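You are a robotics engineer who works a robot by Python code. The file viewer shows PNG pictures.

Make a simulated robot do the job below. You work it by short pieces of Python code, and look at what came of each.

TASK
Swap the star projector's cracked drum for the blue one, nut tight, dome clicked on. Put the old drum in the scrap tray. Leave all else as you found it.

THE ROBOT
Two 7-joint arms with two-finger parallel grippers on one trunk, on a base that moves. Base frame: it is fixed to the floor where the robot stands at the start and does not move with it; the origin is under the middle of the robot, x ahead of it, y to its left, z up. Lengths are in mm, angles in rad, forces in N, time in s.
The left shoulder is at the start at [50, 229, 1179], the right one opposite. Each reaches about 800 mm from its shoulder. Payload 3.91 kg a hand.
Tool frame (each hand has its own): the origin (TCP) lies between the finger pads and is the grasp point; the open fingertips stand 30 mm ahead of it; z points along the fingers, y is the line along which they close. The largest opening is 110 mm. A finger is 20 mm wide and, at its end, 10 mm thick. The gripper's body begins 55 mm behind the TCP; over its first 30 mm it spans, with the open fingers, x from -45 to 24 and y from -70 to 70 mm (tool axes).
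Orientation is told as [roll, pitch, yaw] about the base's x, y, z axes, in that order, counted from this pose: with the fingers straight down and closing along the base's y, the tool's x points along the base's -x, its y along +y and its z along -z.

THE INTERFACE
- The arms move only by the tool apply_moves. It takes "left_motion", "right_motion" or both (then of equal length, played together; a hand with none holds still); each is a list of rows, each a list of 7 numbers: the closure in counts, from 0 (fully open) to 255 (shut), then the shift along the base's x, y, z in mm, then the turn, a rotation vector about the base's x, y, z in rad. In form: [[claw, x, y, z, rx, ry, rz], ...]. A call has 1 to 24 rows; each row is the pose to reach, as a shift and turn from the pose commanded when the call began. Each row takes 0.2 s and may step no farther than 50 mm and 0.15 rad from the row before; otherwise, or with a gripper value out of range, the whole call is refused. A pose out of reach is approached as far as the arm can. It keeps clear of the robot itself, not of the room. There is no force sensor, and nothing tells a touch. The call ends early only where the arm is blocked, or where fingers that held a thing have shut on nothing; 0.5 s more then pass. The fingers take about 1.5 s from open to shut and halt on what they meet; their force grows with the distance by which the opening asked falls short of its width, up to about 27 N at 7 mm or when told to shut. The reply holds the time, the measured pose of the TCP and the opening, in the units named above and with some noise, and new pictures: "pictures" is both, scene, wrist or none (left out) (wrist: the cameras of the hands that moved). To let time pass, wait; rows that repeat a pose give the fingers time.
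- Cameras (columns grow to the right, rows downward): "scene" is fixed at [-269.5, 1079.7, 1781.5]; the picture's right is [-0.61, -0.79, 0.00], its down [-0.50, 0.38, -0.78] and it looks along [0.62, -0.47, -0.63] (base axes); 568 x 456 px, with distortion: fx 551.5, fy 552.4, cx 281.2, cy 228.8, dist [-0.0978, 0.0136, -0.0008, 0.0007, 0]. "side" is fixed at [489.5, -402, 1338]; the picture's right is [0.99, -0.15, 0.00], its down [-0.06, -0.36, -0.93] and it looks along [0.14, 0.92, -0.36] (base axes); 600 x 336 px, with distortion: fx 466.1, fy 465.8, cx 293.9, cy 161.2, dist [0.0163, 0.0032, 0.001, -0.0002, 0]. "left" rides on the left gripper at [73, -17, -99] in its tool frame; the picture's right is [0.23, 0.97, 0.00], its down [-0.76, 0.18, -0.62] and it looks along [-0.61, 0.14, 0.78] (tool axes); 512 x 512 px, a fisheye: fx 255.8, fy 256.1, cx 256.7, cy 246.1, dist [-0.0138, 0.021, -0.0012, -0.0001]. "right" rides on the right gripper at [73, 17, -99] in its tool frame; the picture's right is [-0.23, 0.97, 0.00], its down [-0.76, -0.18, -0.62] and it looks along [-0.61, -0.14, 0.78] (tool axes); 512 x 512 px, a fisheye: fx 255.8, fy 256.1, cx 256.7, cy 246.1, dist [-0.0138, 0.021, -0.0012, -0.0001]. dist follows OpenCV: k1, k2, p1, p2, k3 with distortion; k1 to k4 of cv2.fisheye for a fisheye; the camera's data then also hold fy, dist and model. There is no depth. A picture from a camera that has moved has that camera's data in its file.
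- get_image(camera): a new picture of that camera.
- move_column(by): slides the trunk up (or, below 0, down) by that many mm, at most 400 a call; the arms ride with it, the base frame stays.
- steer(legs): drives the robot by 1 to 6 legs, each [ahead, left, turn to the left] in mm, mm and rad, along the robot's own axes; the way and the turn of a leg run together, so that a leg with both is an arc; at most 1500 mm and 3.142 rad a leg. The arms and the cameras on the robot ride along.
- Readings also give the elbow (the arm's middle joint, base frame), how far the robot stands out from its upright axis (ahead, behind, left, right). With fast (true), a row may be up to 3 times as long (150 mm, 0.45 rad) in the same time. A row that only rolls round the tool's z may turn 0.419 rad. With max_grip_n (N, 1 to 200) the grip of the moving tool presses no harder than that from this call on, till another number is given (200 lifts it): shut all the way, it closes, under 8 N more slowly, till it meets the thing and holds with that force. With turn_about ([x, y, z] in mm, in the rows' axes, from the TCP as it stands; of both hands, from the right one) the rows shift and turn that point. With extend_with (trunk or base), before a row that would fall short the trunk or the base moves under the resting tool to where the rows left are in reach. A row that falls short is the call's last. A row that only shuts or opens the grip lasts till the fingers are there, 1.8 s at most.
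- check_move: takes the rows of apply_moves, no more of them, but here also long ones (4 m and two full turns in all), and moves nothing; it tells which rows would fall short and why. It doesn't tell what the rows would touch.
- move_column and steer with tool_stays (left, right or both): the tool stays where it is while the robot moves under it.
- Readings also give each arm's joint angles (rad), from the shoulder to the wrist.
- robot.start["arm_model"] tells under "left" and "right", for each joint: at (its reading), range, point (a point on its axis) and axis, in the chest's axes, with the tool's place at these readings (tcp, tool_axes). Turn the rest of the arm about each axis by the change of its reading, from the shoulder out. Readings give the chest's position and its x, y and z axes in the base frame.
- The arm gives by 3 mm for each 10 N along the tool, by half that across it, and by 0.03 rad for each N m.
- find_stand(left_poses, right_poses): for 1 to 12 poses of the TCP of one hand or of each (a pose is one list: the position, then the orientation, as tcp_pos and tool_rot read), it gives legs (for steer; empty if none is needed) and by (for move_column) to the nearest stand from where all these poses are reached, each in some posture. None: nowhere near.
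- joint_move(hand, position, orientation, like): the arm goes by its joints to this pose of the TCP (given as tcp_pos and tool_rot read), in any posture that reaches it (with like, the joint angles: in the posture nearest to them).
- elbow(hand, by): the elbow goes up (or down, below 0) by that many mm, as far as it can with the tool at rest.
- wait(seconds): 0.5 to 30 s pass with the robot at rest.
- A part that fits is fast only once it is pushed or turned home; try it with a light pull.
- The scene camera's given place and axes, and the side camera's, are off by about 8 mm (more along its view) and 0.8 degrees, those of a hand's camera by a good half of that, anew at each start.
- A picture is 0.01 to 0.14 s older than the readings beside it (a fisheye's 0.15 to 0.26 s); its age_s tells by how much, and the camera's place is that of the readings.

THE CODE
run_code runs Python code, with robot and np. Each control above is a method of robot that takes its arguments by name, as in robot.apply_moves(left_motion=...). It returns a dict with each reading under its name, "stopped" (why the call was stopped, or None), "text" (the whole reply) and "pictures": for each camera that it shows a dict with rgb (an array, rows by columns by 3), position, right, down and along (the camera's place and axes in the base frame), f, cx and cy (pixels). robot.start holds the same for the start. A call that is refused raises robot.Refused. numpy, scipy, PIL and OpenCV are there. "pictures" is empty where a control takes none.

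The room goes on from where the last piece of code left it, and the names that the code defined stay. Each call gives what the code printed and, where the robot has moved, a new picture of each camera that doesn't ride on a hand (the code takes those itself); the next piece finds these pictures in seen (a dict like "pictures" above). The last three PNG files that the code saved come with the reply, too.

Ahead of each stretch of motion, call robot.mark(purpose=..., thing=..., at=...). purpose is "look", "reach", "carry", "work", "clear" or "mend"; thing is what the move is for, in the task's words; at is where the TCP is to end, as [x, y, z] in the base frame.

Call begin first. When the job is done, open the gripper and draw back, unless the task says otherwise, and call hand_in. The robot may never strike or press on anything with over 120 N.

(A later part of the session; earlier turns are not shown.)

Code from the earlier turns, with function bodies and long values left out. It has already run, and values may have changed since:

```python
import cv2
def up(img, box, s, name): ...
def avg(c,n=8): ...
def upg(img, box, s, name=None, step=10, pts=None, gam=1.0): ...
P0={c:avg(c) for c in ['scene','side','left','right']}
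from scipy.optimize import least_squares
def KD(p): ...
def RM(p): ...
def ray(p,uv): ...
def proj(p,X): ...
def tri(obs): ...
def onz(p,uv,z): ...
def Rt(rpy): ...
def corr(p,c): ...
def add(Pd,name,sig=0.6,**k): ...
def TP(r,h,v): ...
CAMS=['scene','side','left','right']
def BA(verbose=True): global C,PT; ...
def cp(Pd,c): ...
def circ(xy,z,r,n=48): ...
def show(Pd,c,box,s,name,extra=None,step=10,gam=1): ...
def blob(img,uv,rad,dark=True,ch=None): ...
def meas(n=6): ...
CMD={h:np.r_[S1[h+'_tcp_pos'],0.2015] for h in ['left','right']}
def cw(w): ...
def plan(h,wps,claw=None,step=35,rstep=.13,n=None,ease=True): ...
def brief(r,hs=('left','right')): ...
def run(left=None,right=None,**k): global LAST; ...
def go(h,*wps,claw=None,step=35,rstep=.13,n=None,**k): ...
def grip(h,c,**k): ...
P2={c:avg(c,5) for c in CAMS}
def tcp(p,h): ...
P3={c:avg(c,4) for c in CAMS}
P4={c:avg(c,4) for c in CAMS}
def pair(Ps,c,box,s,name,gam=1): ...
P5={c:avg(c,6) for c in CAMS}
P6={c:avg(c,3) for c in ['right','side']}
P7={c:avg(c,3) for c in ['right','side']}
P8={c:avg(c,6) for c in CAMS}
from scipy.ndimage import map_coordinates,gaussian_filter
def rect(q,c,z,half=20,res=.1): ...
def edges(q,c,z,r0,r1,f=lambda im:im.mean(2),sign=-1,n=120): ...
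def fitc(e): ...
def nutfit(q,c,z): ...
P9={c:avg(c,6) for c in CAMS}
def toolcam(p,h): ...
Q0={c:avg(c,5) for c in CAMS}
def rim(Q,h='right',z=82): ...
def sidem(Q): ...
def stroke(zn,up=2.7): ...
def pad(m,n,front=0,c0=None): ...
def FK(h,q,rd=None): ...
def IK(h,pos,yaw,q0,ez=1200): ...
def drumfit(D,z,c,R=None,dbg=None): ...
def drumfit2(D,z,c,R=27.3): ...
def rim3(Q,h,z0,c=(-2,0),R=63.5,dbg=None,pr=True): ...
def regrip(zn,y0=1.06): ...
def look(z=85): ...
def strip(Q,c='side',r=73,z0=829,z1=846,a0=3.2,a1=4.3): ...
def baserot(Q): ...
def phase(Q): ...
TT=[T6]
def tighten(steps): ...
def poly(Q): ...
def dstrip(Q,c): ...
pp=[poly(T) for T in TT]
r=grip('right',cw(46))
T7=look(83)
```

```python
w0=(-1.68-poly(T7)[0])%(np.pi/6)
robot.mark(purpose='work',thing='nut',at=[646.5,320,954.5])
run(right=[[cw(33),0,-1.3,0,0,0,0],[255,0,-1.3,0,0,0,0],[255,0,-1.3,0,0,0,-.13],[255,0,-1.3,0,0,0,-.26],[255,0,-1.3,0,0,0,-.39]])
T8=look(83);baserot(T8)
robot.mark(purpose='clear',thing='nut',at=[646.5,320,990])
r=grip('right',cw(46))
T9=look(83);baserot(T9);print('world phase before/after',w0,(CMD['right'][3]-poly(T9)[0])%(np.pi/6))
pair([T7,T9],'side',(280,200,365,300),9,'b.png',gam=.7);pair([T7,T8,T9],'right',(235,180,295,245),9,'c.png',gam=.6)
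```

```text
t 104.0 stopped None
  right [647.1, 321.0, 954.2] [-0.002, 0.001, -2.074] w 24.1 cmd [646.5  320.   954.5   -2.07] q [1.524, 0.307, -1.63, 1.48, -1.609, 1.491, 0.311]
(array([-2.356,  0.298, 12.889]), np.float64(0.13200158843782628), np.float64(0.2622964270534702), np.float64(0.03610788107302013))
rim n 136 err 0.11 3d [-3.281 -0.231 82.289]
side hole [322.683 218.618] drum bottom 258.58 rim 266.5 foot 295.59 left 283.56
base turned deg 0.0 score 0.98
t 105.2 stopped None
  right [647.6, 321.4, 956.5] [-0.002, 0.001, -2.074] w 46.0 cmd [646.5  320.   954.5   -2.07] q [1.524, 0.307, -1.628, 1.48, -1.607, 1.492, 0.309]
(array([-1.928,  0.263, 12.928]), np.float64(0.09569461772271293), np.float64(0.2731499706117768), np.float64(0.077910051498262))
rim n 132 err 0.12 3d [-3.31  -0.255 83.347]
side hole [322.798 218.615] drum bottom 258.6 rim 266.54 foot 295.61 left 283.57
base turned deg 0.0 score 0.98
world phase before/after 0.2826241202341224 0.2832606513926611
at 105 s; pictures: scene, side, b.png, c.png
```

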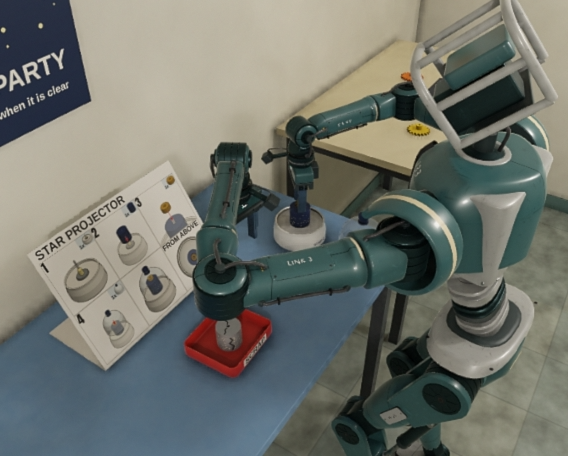

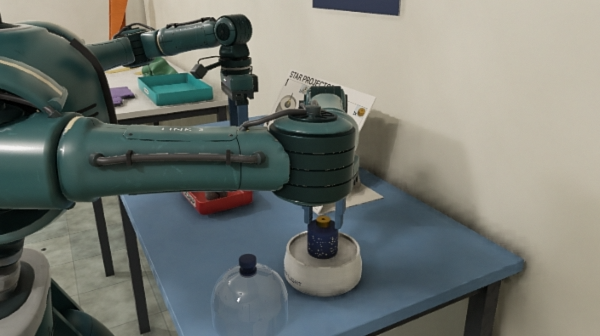

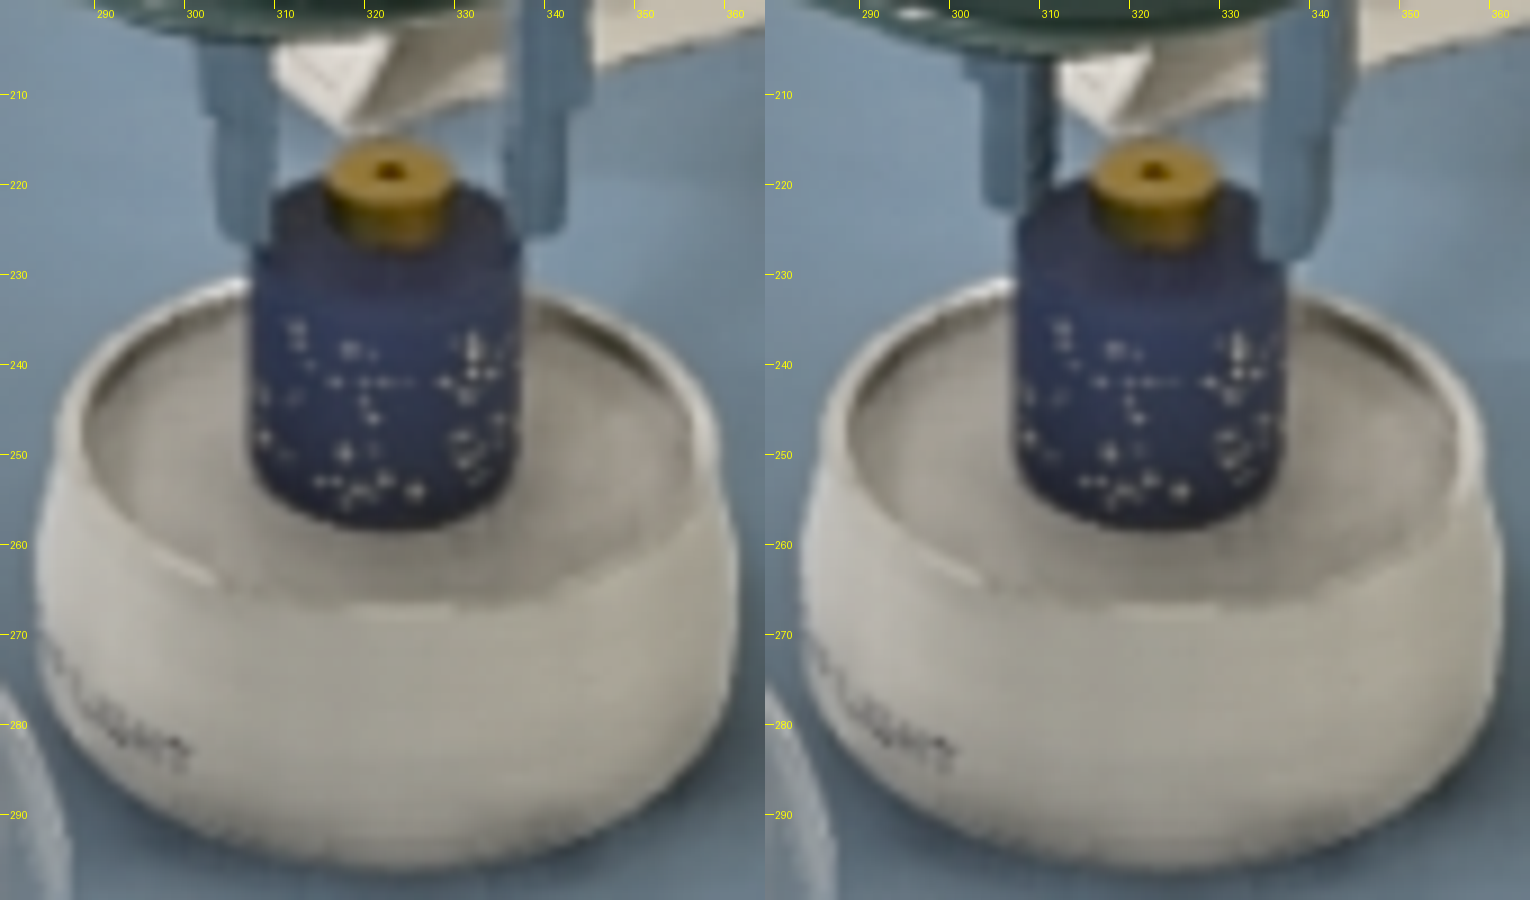

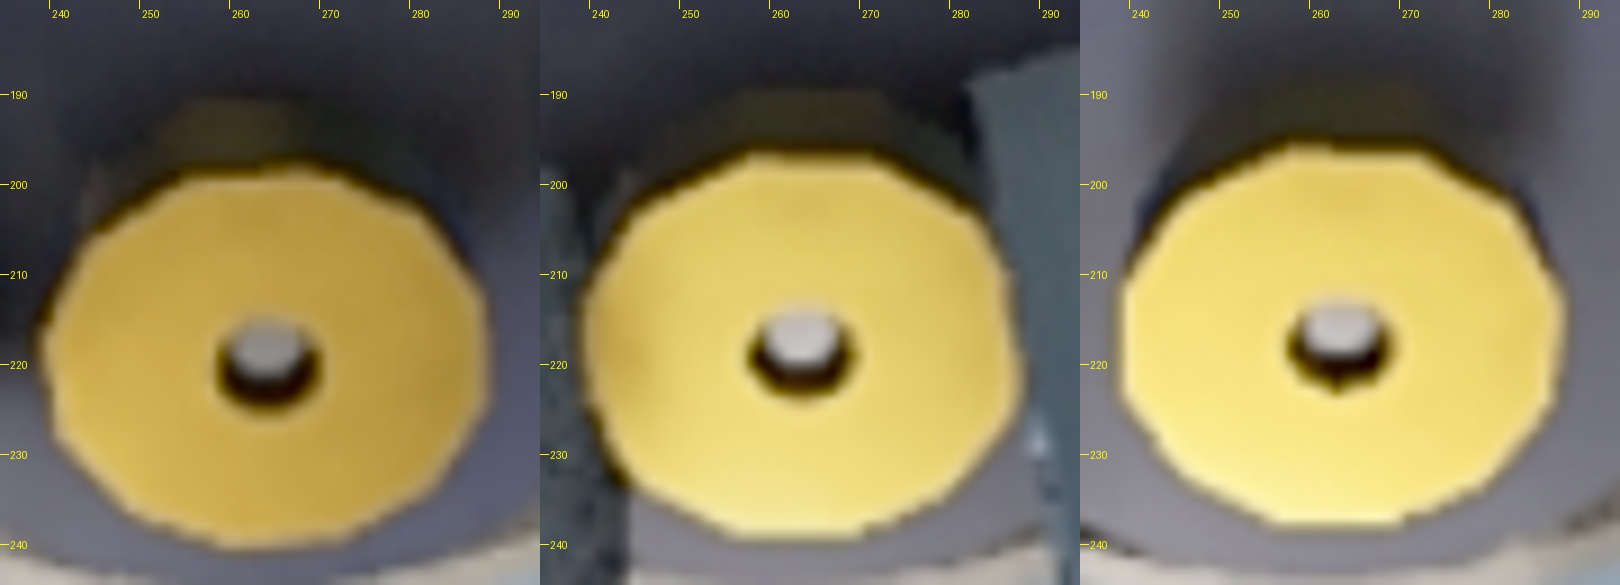

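```python
def knobfit(Q,z,c=(0,0),R=13.8):
    q=toolcam(Q['right'],'right')
    for it in range(2):
        e=edges(q,c,z,11.5,16.5,sign=1,n=180);e=e[abs(e[:,2]-3.35)<1.15]
        c=least_squares(lambda x:np.hypot(e[:,0]-x[0],e[:,1]-x[1])-R,c,loss='cauchy',f_scale=.3).x
    return c
print('first grasp',knobfit(P3,14.5),'set down',knobfit(P6,14.5),knobfit(P7,12))
rim3(P3,'right',119);rim3(P4,'right',128)
YW=CMD['right'][3]
robot.mark(purpose='reach',thing='dome',at=[505.5,222.3,942])
m=plan('right',[[646.5,320,976,YW],[630,309,990,YW],[520,232,985,YW],[505.5,222.3,970,YW]],step=28)
m+=[m[-1][:3]+[z-CMD['right'][2]]+[0,0,0] for z in (954,944,942)]
print(robot.check_move(right_motion=m)['text'])
r=run(right=m)
E0={c:avg(c,5) for c in ['right','side']};print(knobfit(E0,15))
pair([P6,E0],'right',(160,70,370,300),4,'a.png',gam=.8)
```

```text
first grasp [-1.716 -0.032] set down [-1.757 -0.114] [-1.685  0.195]
rim n 126 err 0.15 3d [ -0.668   0.899 119.451]
rim n 116 err 0.15 3d [  0.436   2.4   129.276]
every row is in reach
t 107.8 stopped None
  right [505.7, 222.2, 942.8] [-0.002, 0.001, -2.074] w 46.0 cmd [505.5  222.3  942.    -2.07] q [1.501, 0.656, -1.688, 2.218, -1.71, 1.475, 0.705]
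[-2.796 -0.504]
at 108 s; pictures: scene, side, a.png
```

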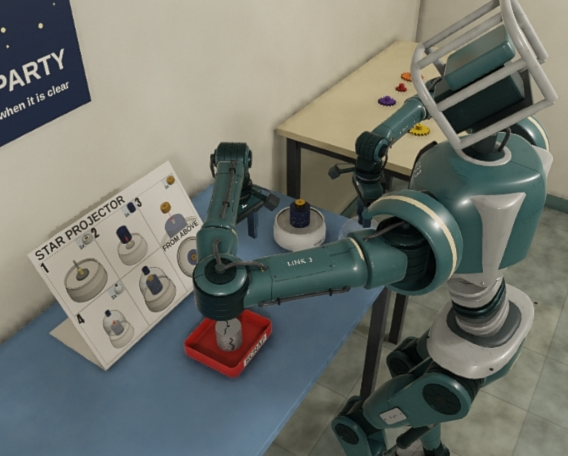

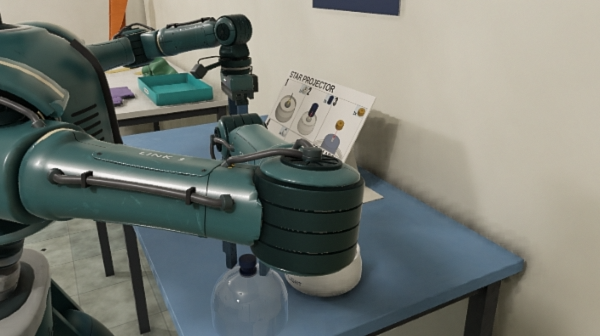

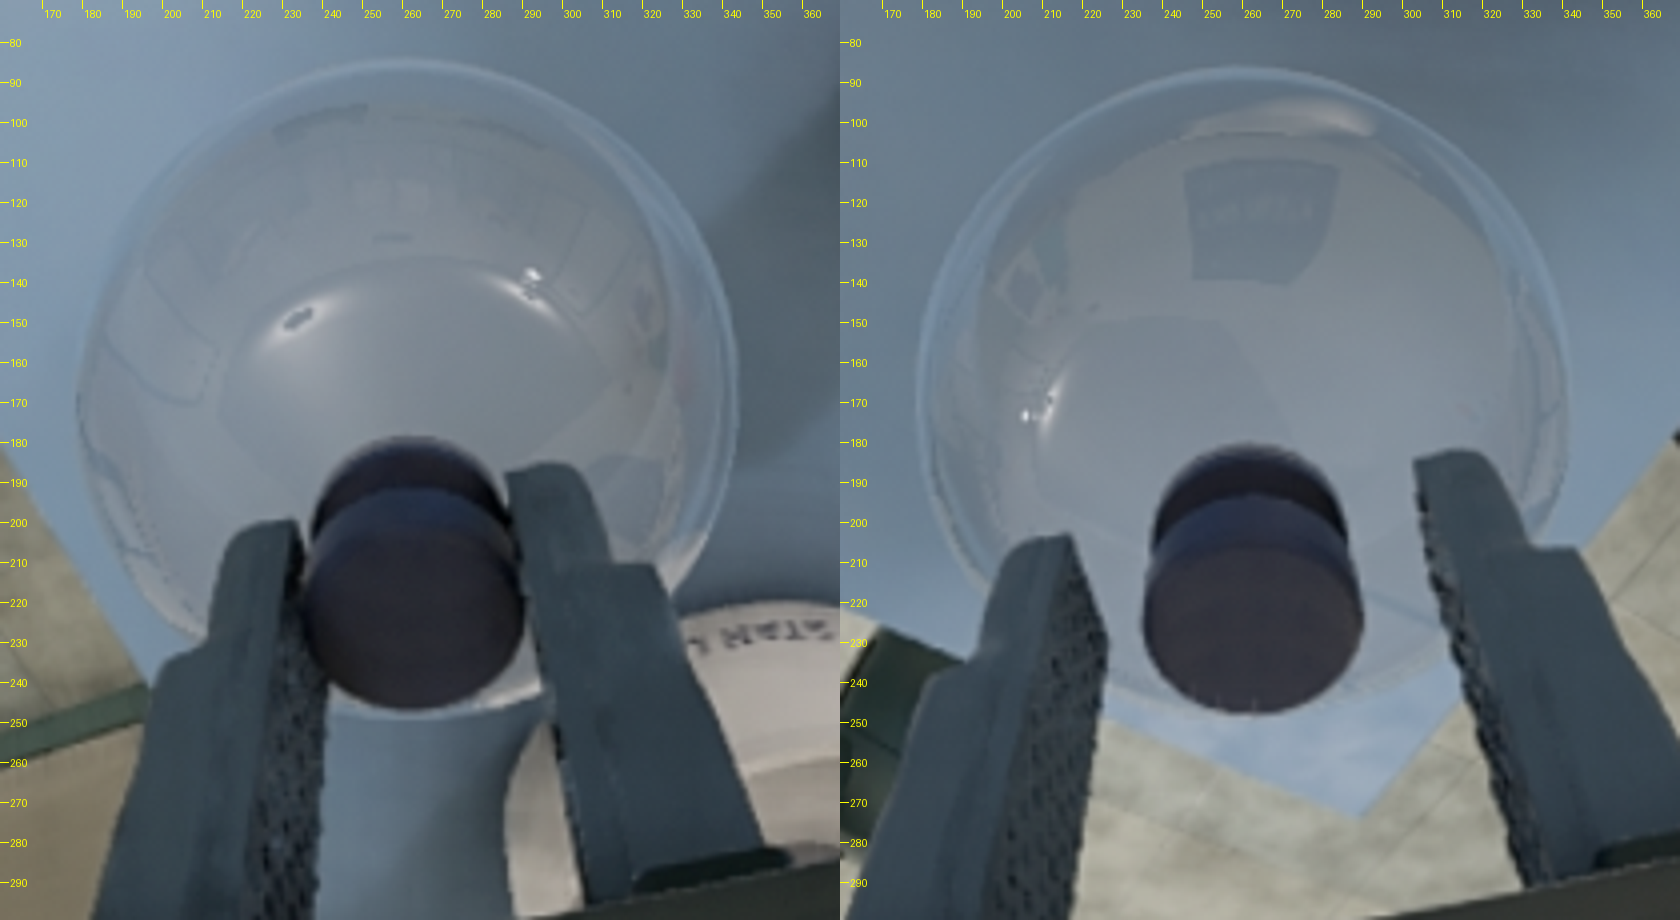

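```python
r=run(right=[[cw(36),-1.2,-1.6,-.5,0,0,0],[255,-1.2,-1.6,-.5,0,0,0]])
assert 24<r['right_width']<30
robot.mark(purpose='carry',thing='dome',at=[646.3,319.5,991])
x,y=CMD['right'][:2];DT=np.array([646.3,319.5])
m=plan('right',[[x,y,985,YW],[516,229,1045,YW],[555,256,1080,YW],[632,310,1084,YW],[*DT,1068,YW],[*DT,1030,YW]],step=32)
m+=[m[-1][:3]+[z-CMD['right'][2]]+[0,0,0] for z in (1013,1005,1005)]
print(robot.check_move(right_motion=m)['text'])
r=run(right=m)
E1={c:avg(c,6) for c in CAMS};print(knobfit(E1,14.5));rim3(E1,'right',133,dbg='c.png')
pair([P4,E1],'right',(160,60,370,290),4,'a.png',gam=.8);pair([P4,E1],'side',(275,185,370,285),8,'b.png')
```

```text
t 108.5 stopped None
  right [504.5, 221.1, 942.0] [-0.002, 0.003, -2.074] w 26.9 cmd [504.3  220.7  941.5   -2.07] q [1.501, 0.663, -1.689, 2.227, -1.714, 1.473, 0.709]
every row is in reach
t 111.3 stopped None
  right [647.6, 319.3, 1005.2] [-0.004, 0.001, -2.074] w 26.8 cmd [ 646.3   319.5  1005.     -2.07] q [1.621, 0.312, -1.6, 1.489, -1.52, 1.559, 0.309]
[-0.6   -0.374]
rim n 99 err 0.13 3d [ -3.143  -0.934 142.732]
at 111 s; pictures: scene, side, c.png, a.png, b.png
```

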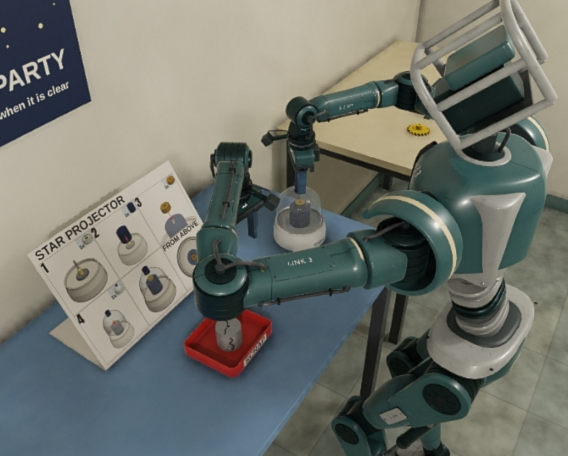

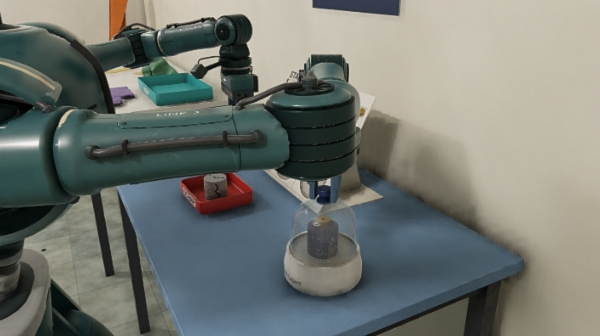

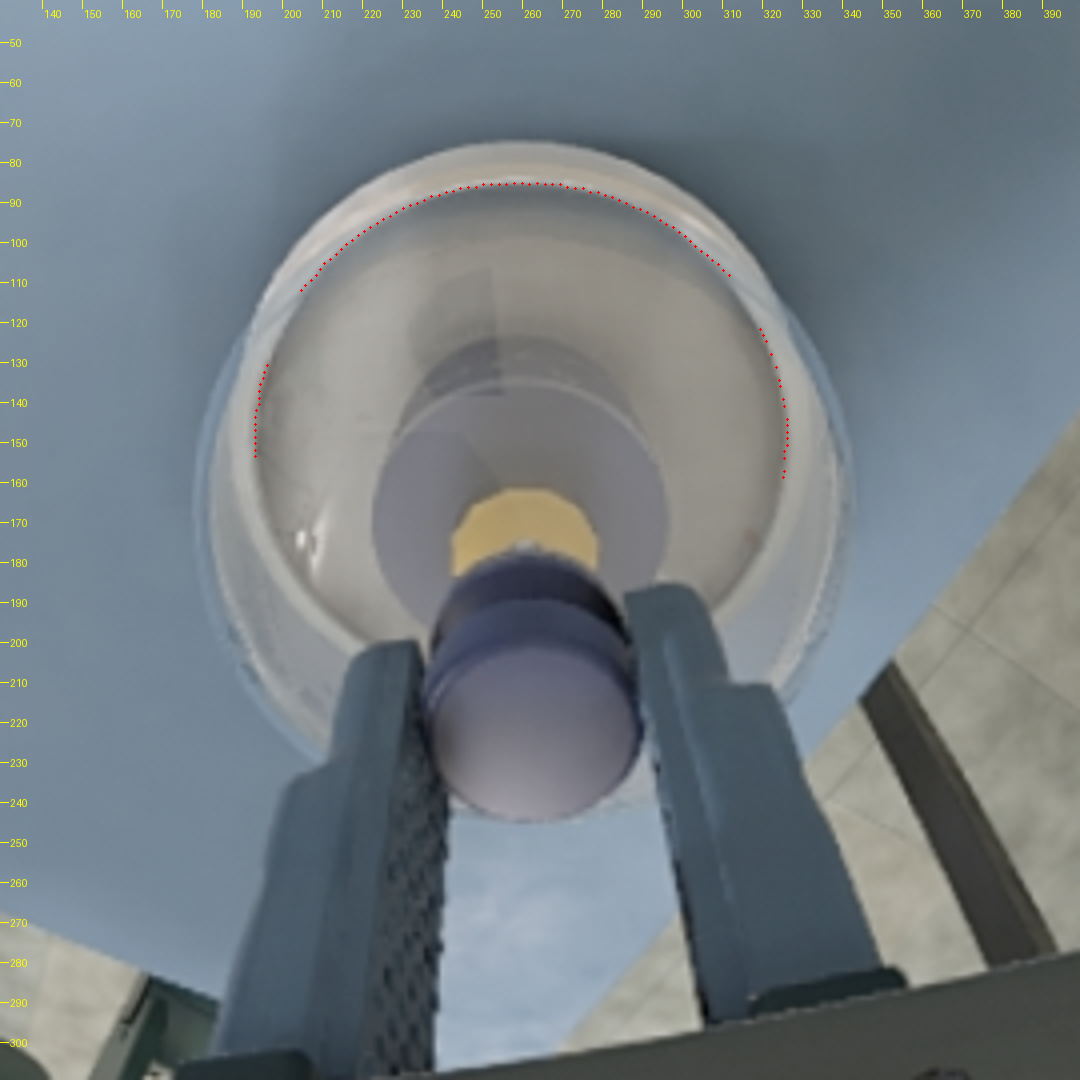

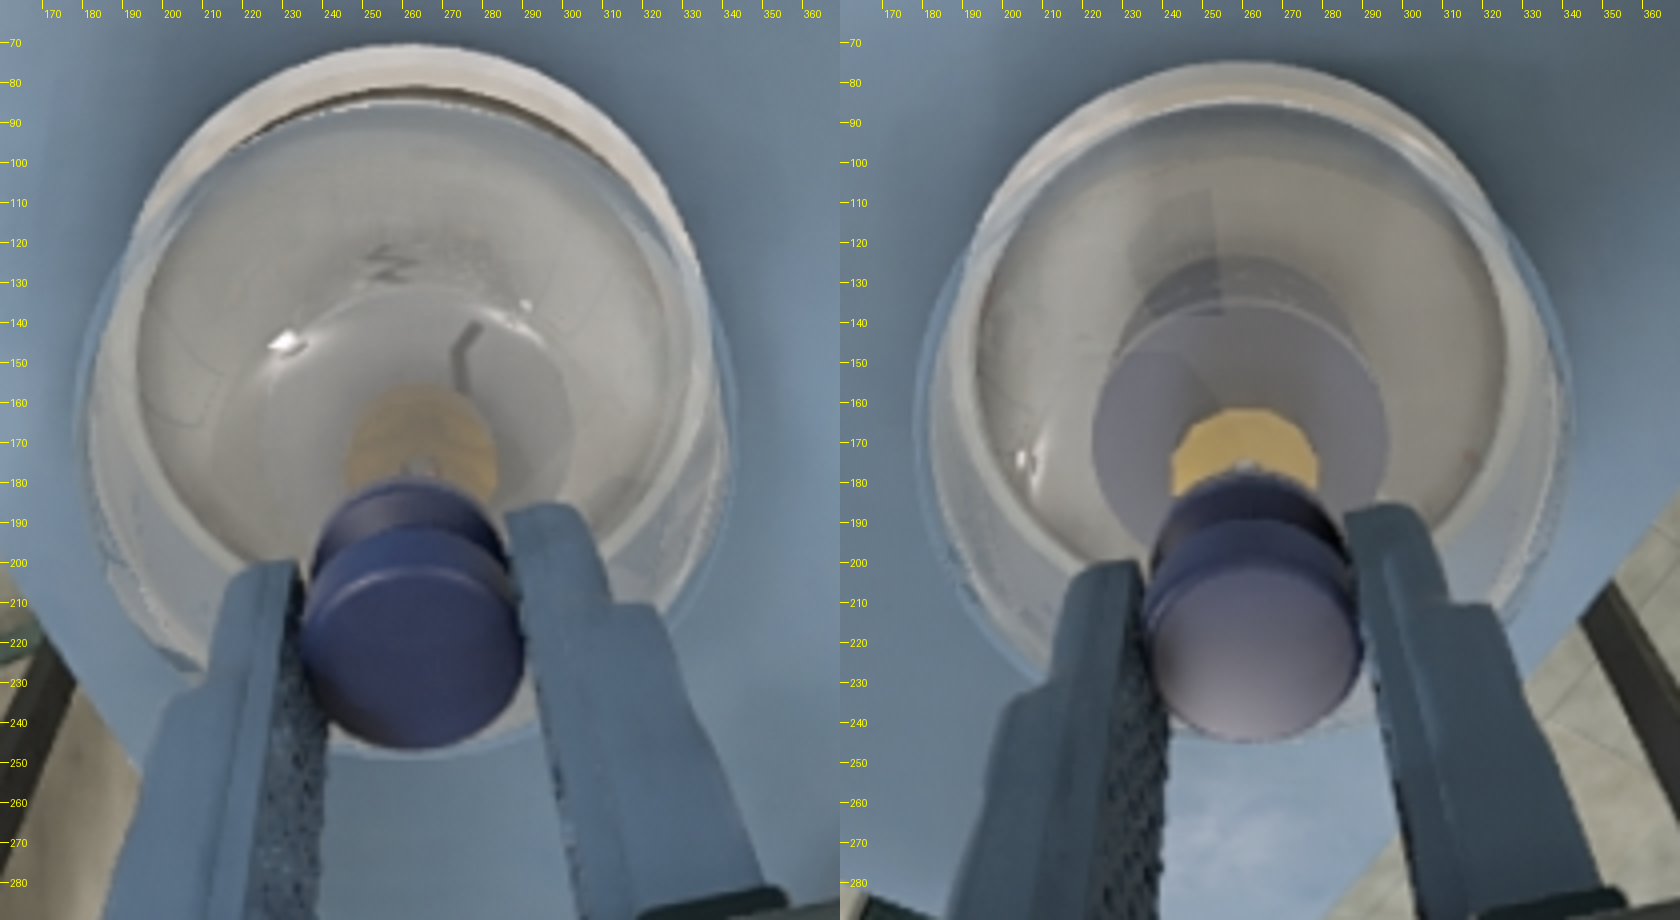

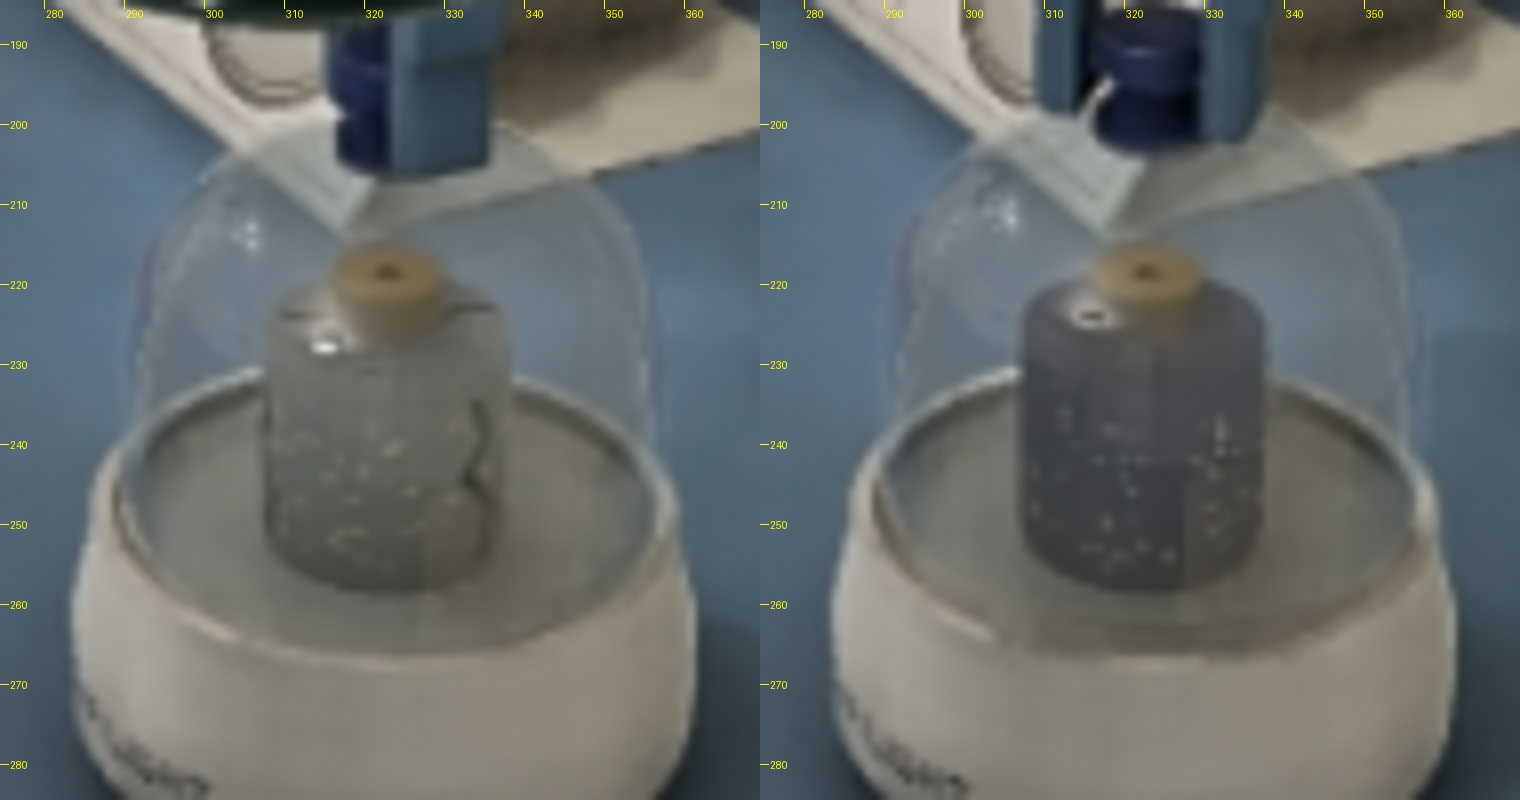

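```python
def fixfit(e,R,c=(0,0)):
    s=least_squares(lambda x:np.hypot(e[:,0]-x[0],e[:,1]-x[1])-R,c,loss='cauchy',f_scale=.3);return s.x,round(float(np.median(abs(s.fun))),2)
for n,Q,z in (('P3 seated',P3,119.5),('P4',P4,129.3),('P8 no dome',P8,129.5),('E1',E1,134)):
    q=toolcam(Q['right'],'right')
    e=edges(q,(0,0),z,59.5,66,sign=1,n=240);e=e[(abs(e[:,2]-2.15)<.4)|(abs(e[:,2]-4.6)<.4)]
    o=edges(q,(0,0),z+30,69,78,sign=-1,n=240);o=o[(o[:,2]<1.0)|(o[:,2]>5.7)]
    nt=edges(q,(0,0),z-60.3,10,16,f=lambda im:im[...,0]-im[...,2]);nt=nt[(nt[:,2]<1.9)|(nt[:,2]>4.8)]
    print(n,'rim sides',fixfit(e,63.5),'outer',fixfit(o,73.5),'nut',fixfit(nt,12.9))
rim3(P8,'right',129.5)
for n,Q in (('P3',P3),('P4',P4),('P5',P5),('E1',E1)):
    q=toolcam(Q['right'],'right')
    e=edges(q,(0,0),90,59,66,sign=-1,n=240,f=lambda im:im[...,2]);e=e[(abs(e[:,2]-1.9)<.5)|(abs(e[:,2]-4.85)<.5)]
    print(n,'dome sides',fitc(e))
pair([P3,P5,E1],'right',(225,62,295,102),8,'a.png')
pair([P3,P5,E1],'right',(170,130,210,190),10,'b.png');pair([P3,P5,E1],'right',(315,130,355,190),10,'c.png')
```

```text
P3 seated rim sides (array([-0.927,  0.682]), 0.17) outer (array([-1.224,  0.592]), 0.1) nut (array([2.425, 1.471]), 0.25)
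P4 rim sides (array([0.095, 2.256]), 0.12) outer (array([0.024, 2.15 ]), 0.08) nut (array([0.9  , 2.552]), 0.18)
P8 no dome rim sides (array([ 0.639, -2.543]), 0.19) outer (array([-0.248, -3.348]), 0.11) nut (array([-0.334, -2.594]), 0.13)
E1 rim sides (array([ 0.06 , -0.827]), 0.54) outer (array([-3.639, -1.147]), 0.11) nut (array([-1.759, -0.574]), 0.1)
rim n 137 err 0.14 3d [ -0.138  -3.241 129.284]
P3 dome sides (array([-7.059, -1.124, 62.073]), np.float64(0.4275245117563067))
P4 dome sides (array([-4.785, -0.538, 61.656]), np.float64(0.42794197285225266))
P5 dome sides (array([-2.212, -0.197, 64.144]), np.float64(0.6881117178627427))
E1 dome sides (array([-3.691, -1.054, 61.072]), np.float64(0.3791726199393821))
at 111 s; pictures: a.png, b.png, c.png
```

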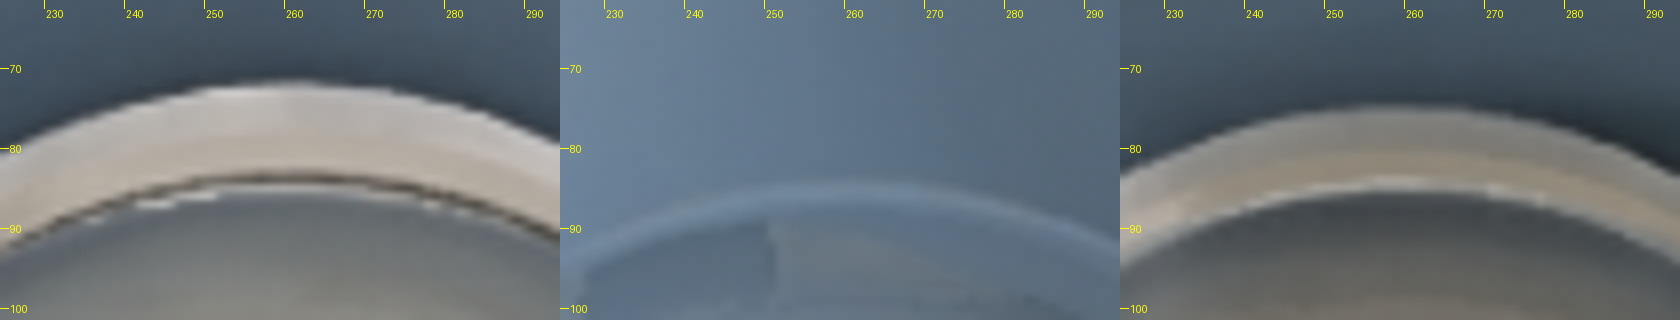

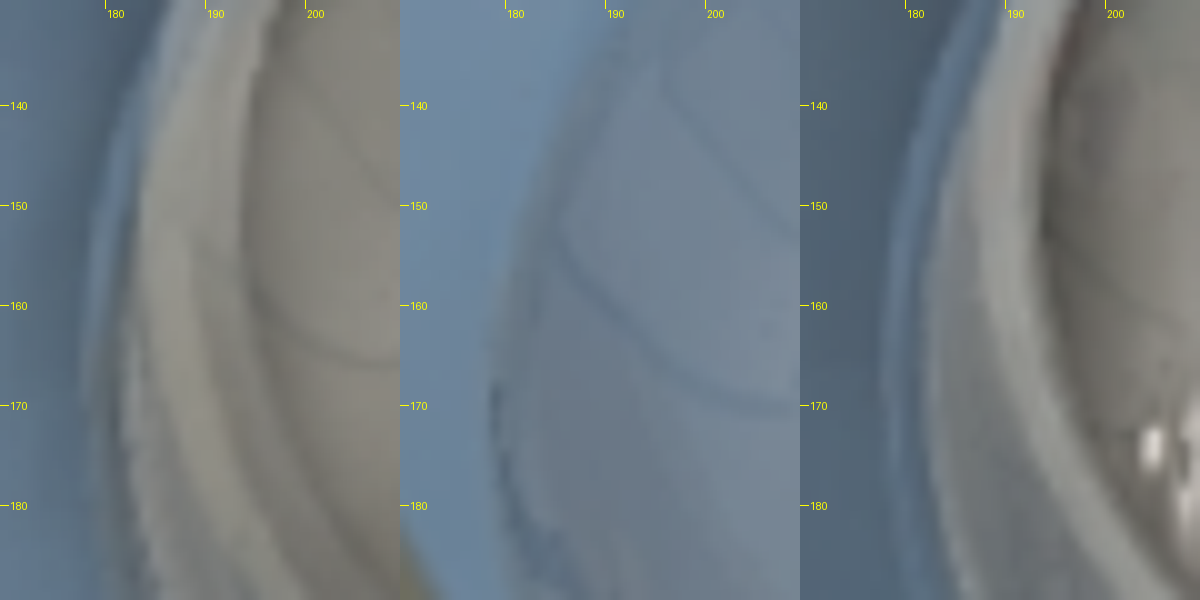

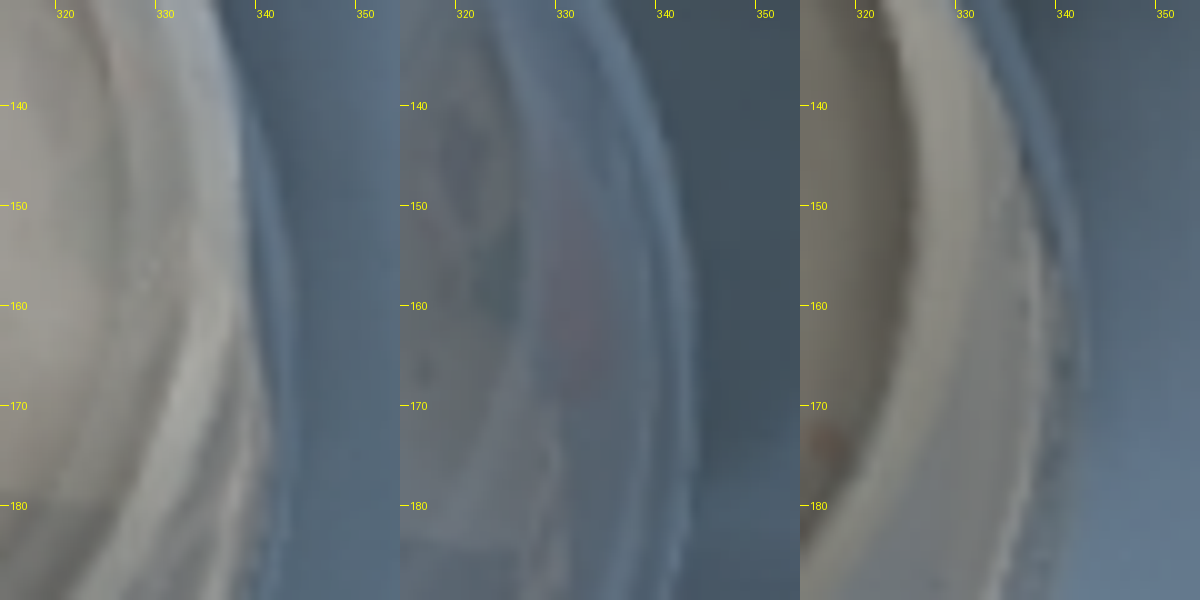

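```python
def basem(Q,z):
    q=toolcam(Q['right'],'right')
    e=edges(q,(0,0),z,59.5,66,sign=1,n=240);e=e[(abs(e[:,2]-2.15)<.4)|(abs(e[:,2]-4.6)<.4)]
    o=edges(q,(0,0),z+30,69,78,sign=-1,n=240);o=o[(o[:,2]<1.0)|(o[:,2]>5.7)]
    print('rim sides',fixfit(e,63.5),'outer',fixfit(o,73.5),'knob',knobfit(Q,14.5))
def domez(Q):
    g=Q['side']['rgb'].astype(float).mean(2)[198:215,319:326].mean(1);d=np.clip(np.diff(g),0,None);i=d.argmax();w=np.zeros_like(d);w[max(0,i-2):i+3]=d[max(0,i-2):i+3]**2
    v=198.5+(w*np.arange(len(d))).sum()/w.sum();print('knob foot row',round(v,2));return v
domez(P0);domez(P2);domez(E1)
r=run(right=[[255,-1.4,-1.2,z,0,0,0] for z in (-1,-3.5,-6,-8,-9)])
E2={c:avg(c,6) for c in ['right','side']};basem(E2,125);domez(E2)
pair([P3,E2],'right',(160,60,370,290),4,'a.png',gam=.8);pair([P2,E2],'side',(275,185,370,285),8,'b.png')
```

```text
knob foot row 211.28
knob foot row 211.25
knob foot row 203.65
t 112.6 stopped None
  right [645.6, 317.7, 996.1] [-0.002, 0.003, -2.074] w 26.8 cmd [644.9  318.3  996.    -2.07] q [1.606, 0.321, -1.609, 1.504, -1.534, 1.543, 0.316]
rim sides (array([ 0.007, -0.47 ]), 0.14) outer (array([-1.176, -0.569]), 0.1) knob [-0.635 -0.447]
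knob foot row 209.01
at 113 s; pictures: scene, side, a.png, b.png
```

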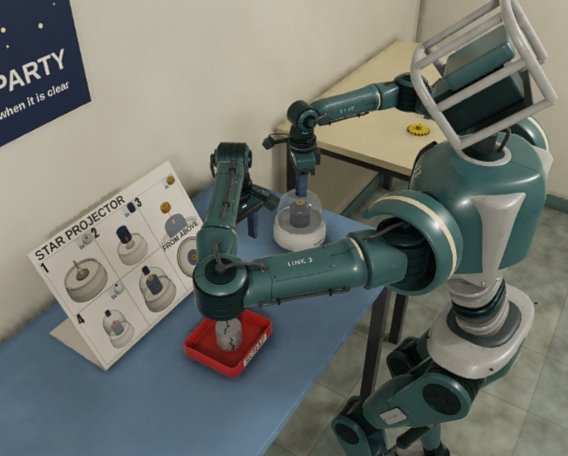

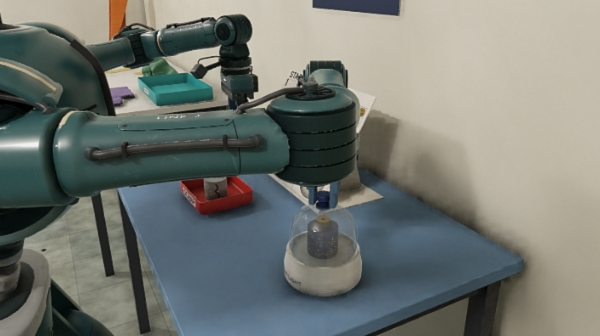

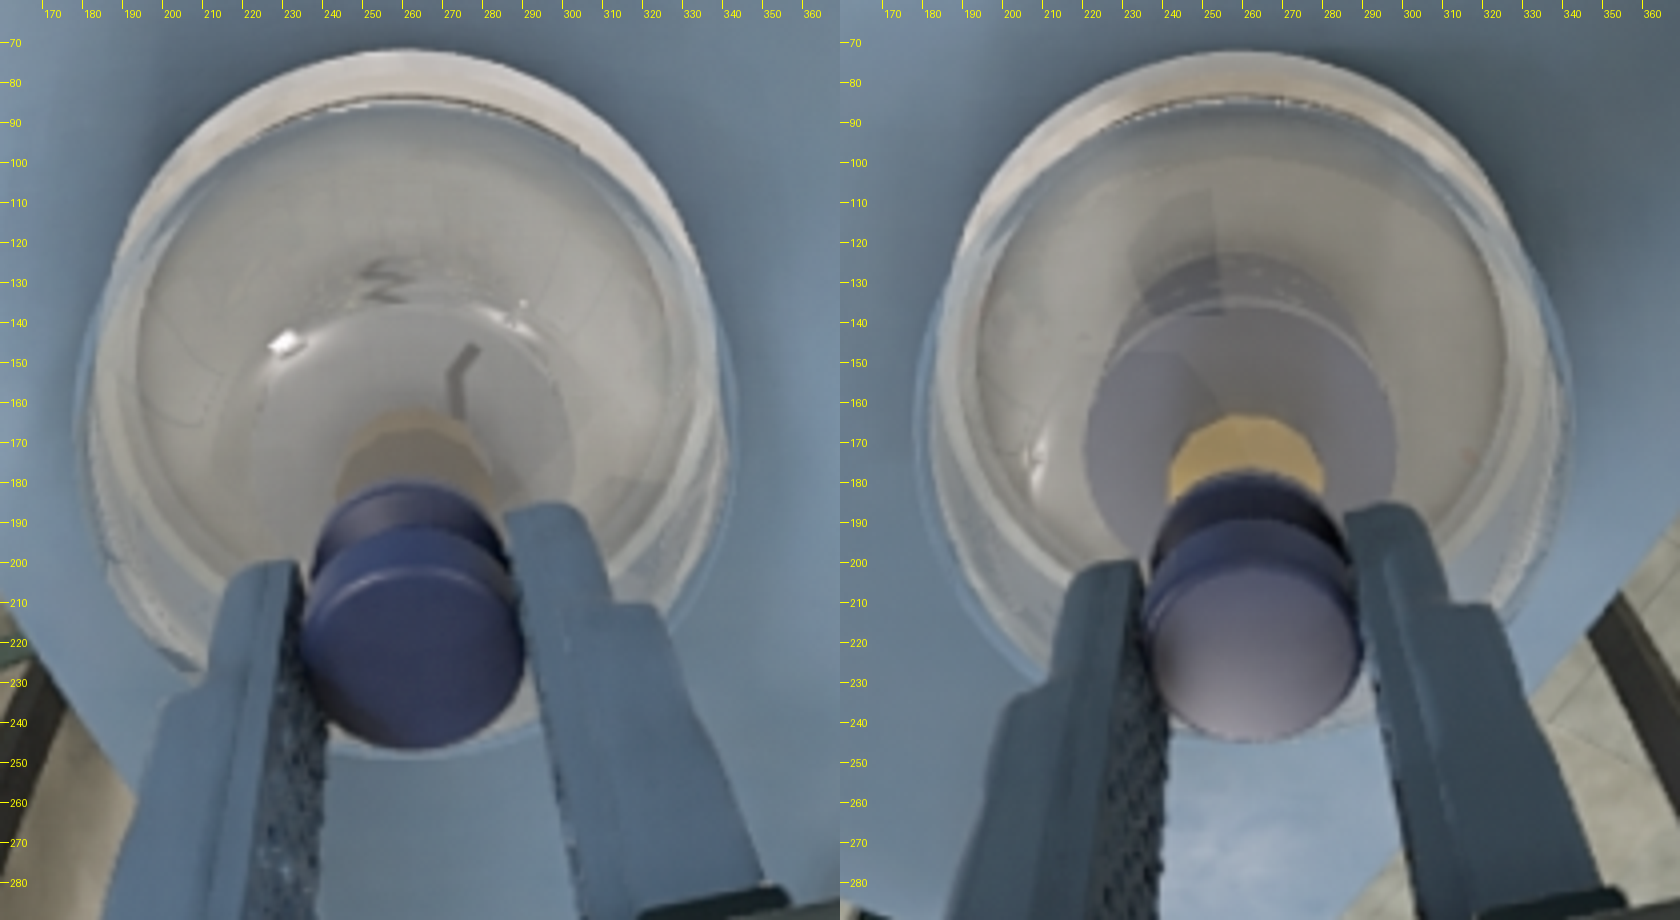

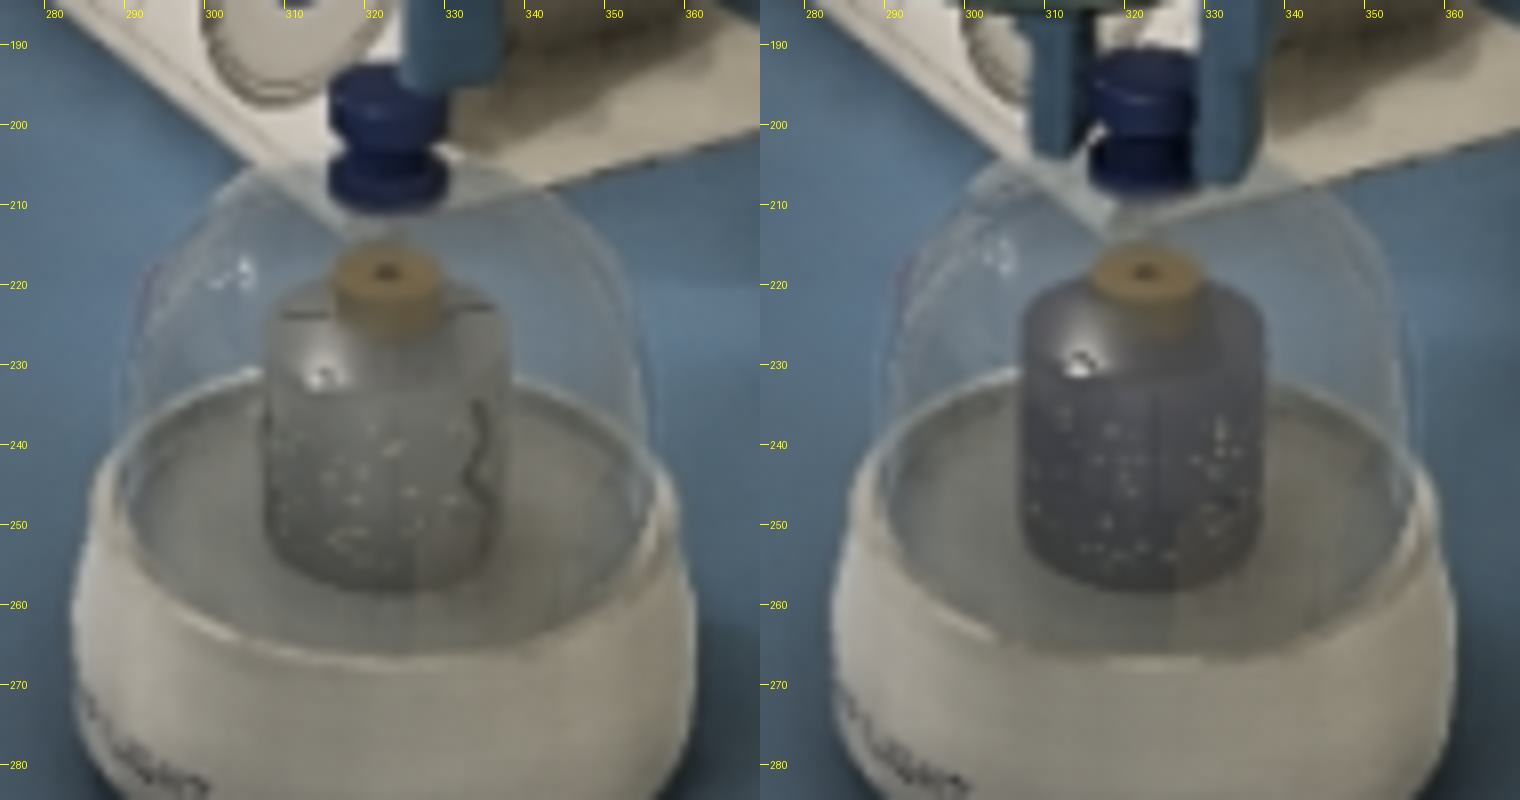

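```python
robot.mark(purpose='work',thing='dome',at=[644.9,318.3,991])
r=run(right=[[255,0,0,z,0,0,0] for z in (-3,-6,-8.5,-10.5,-11)])
E3={c:avg(c,6) for c in ['right','side']};basem(E3,120);domez(E3);sidem(E3)
pair([P3,E3],'right',(160,60,370,290),4,'a.png',gam=.8);pair([P2,E3],'side',(275,185,370,285),8,'b.png')
```

```text
t 113.8 stopped None
  right [645.2, 317.9, 993.5] [0.0, 0.005, -2.072] w 26.8 cmd [644.9  318.3  985.    -2.07] q [1.599, 0.319, -1.613, 1.499, -1.541, 1.536, 0.312]
rim sides (array([ 0.105, -0.249]), 0.18) outer (array([-1.166, -0.468]), 0.11) knob [-0.672 -0.494]
knob foot row 211.22
side hole [322.865 218.606] drum bottom 258.65 rim 266.57 foot 295.59 left 283.56
at 114 s; pictures: scene, side, a.png, b.png
```

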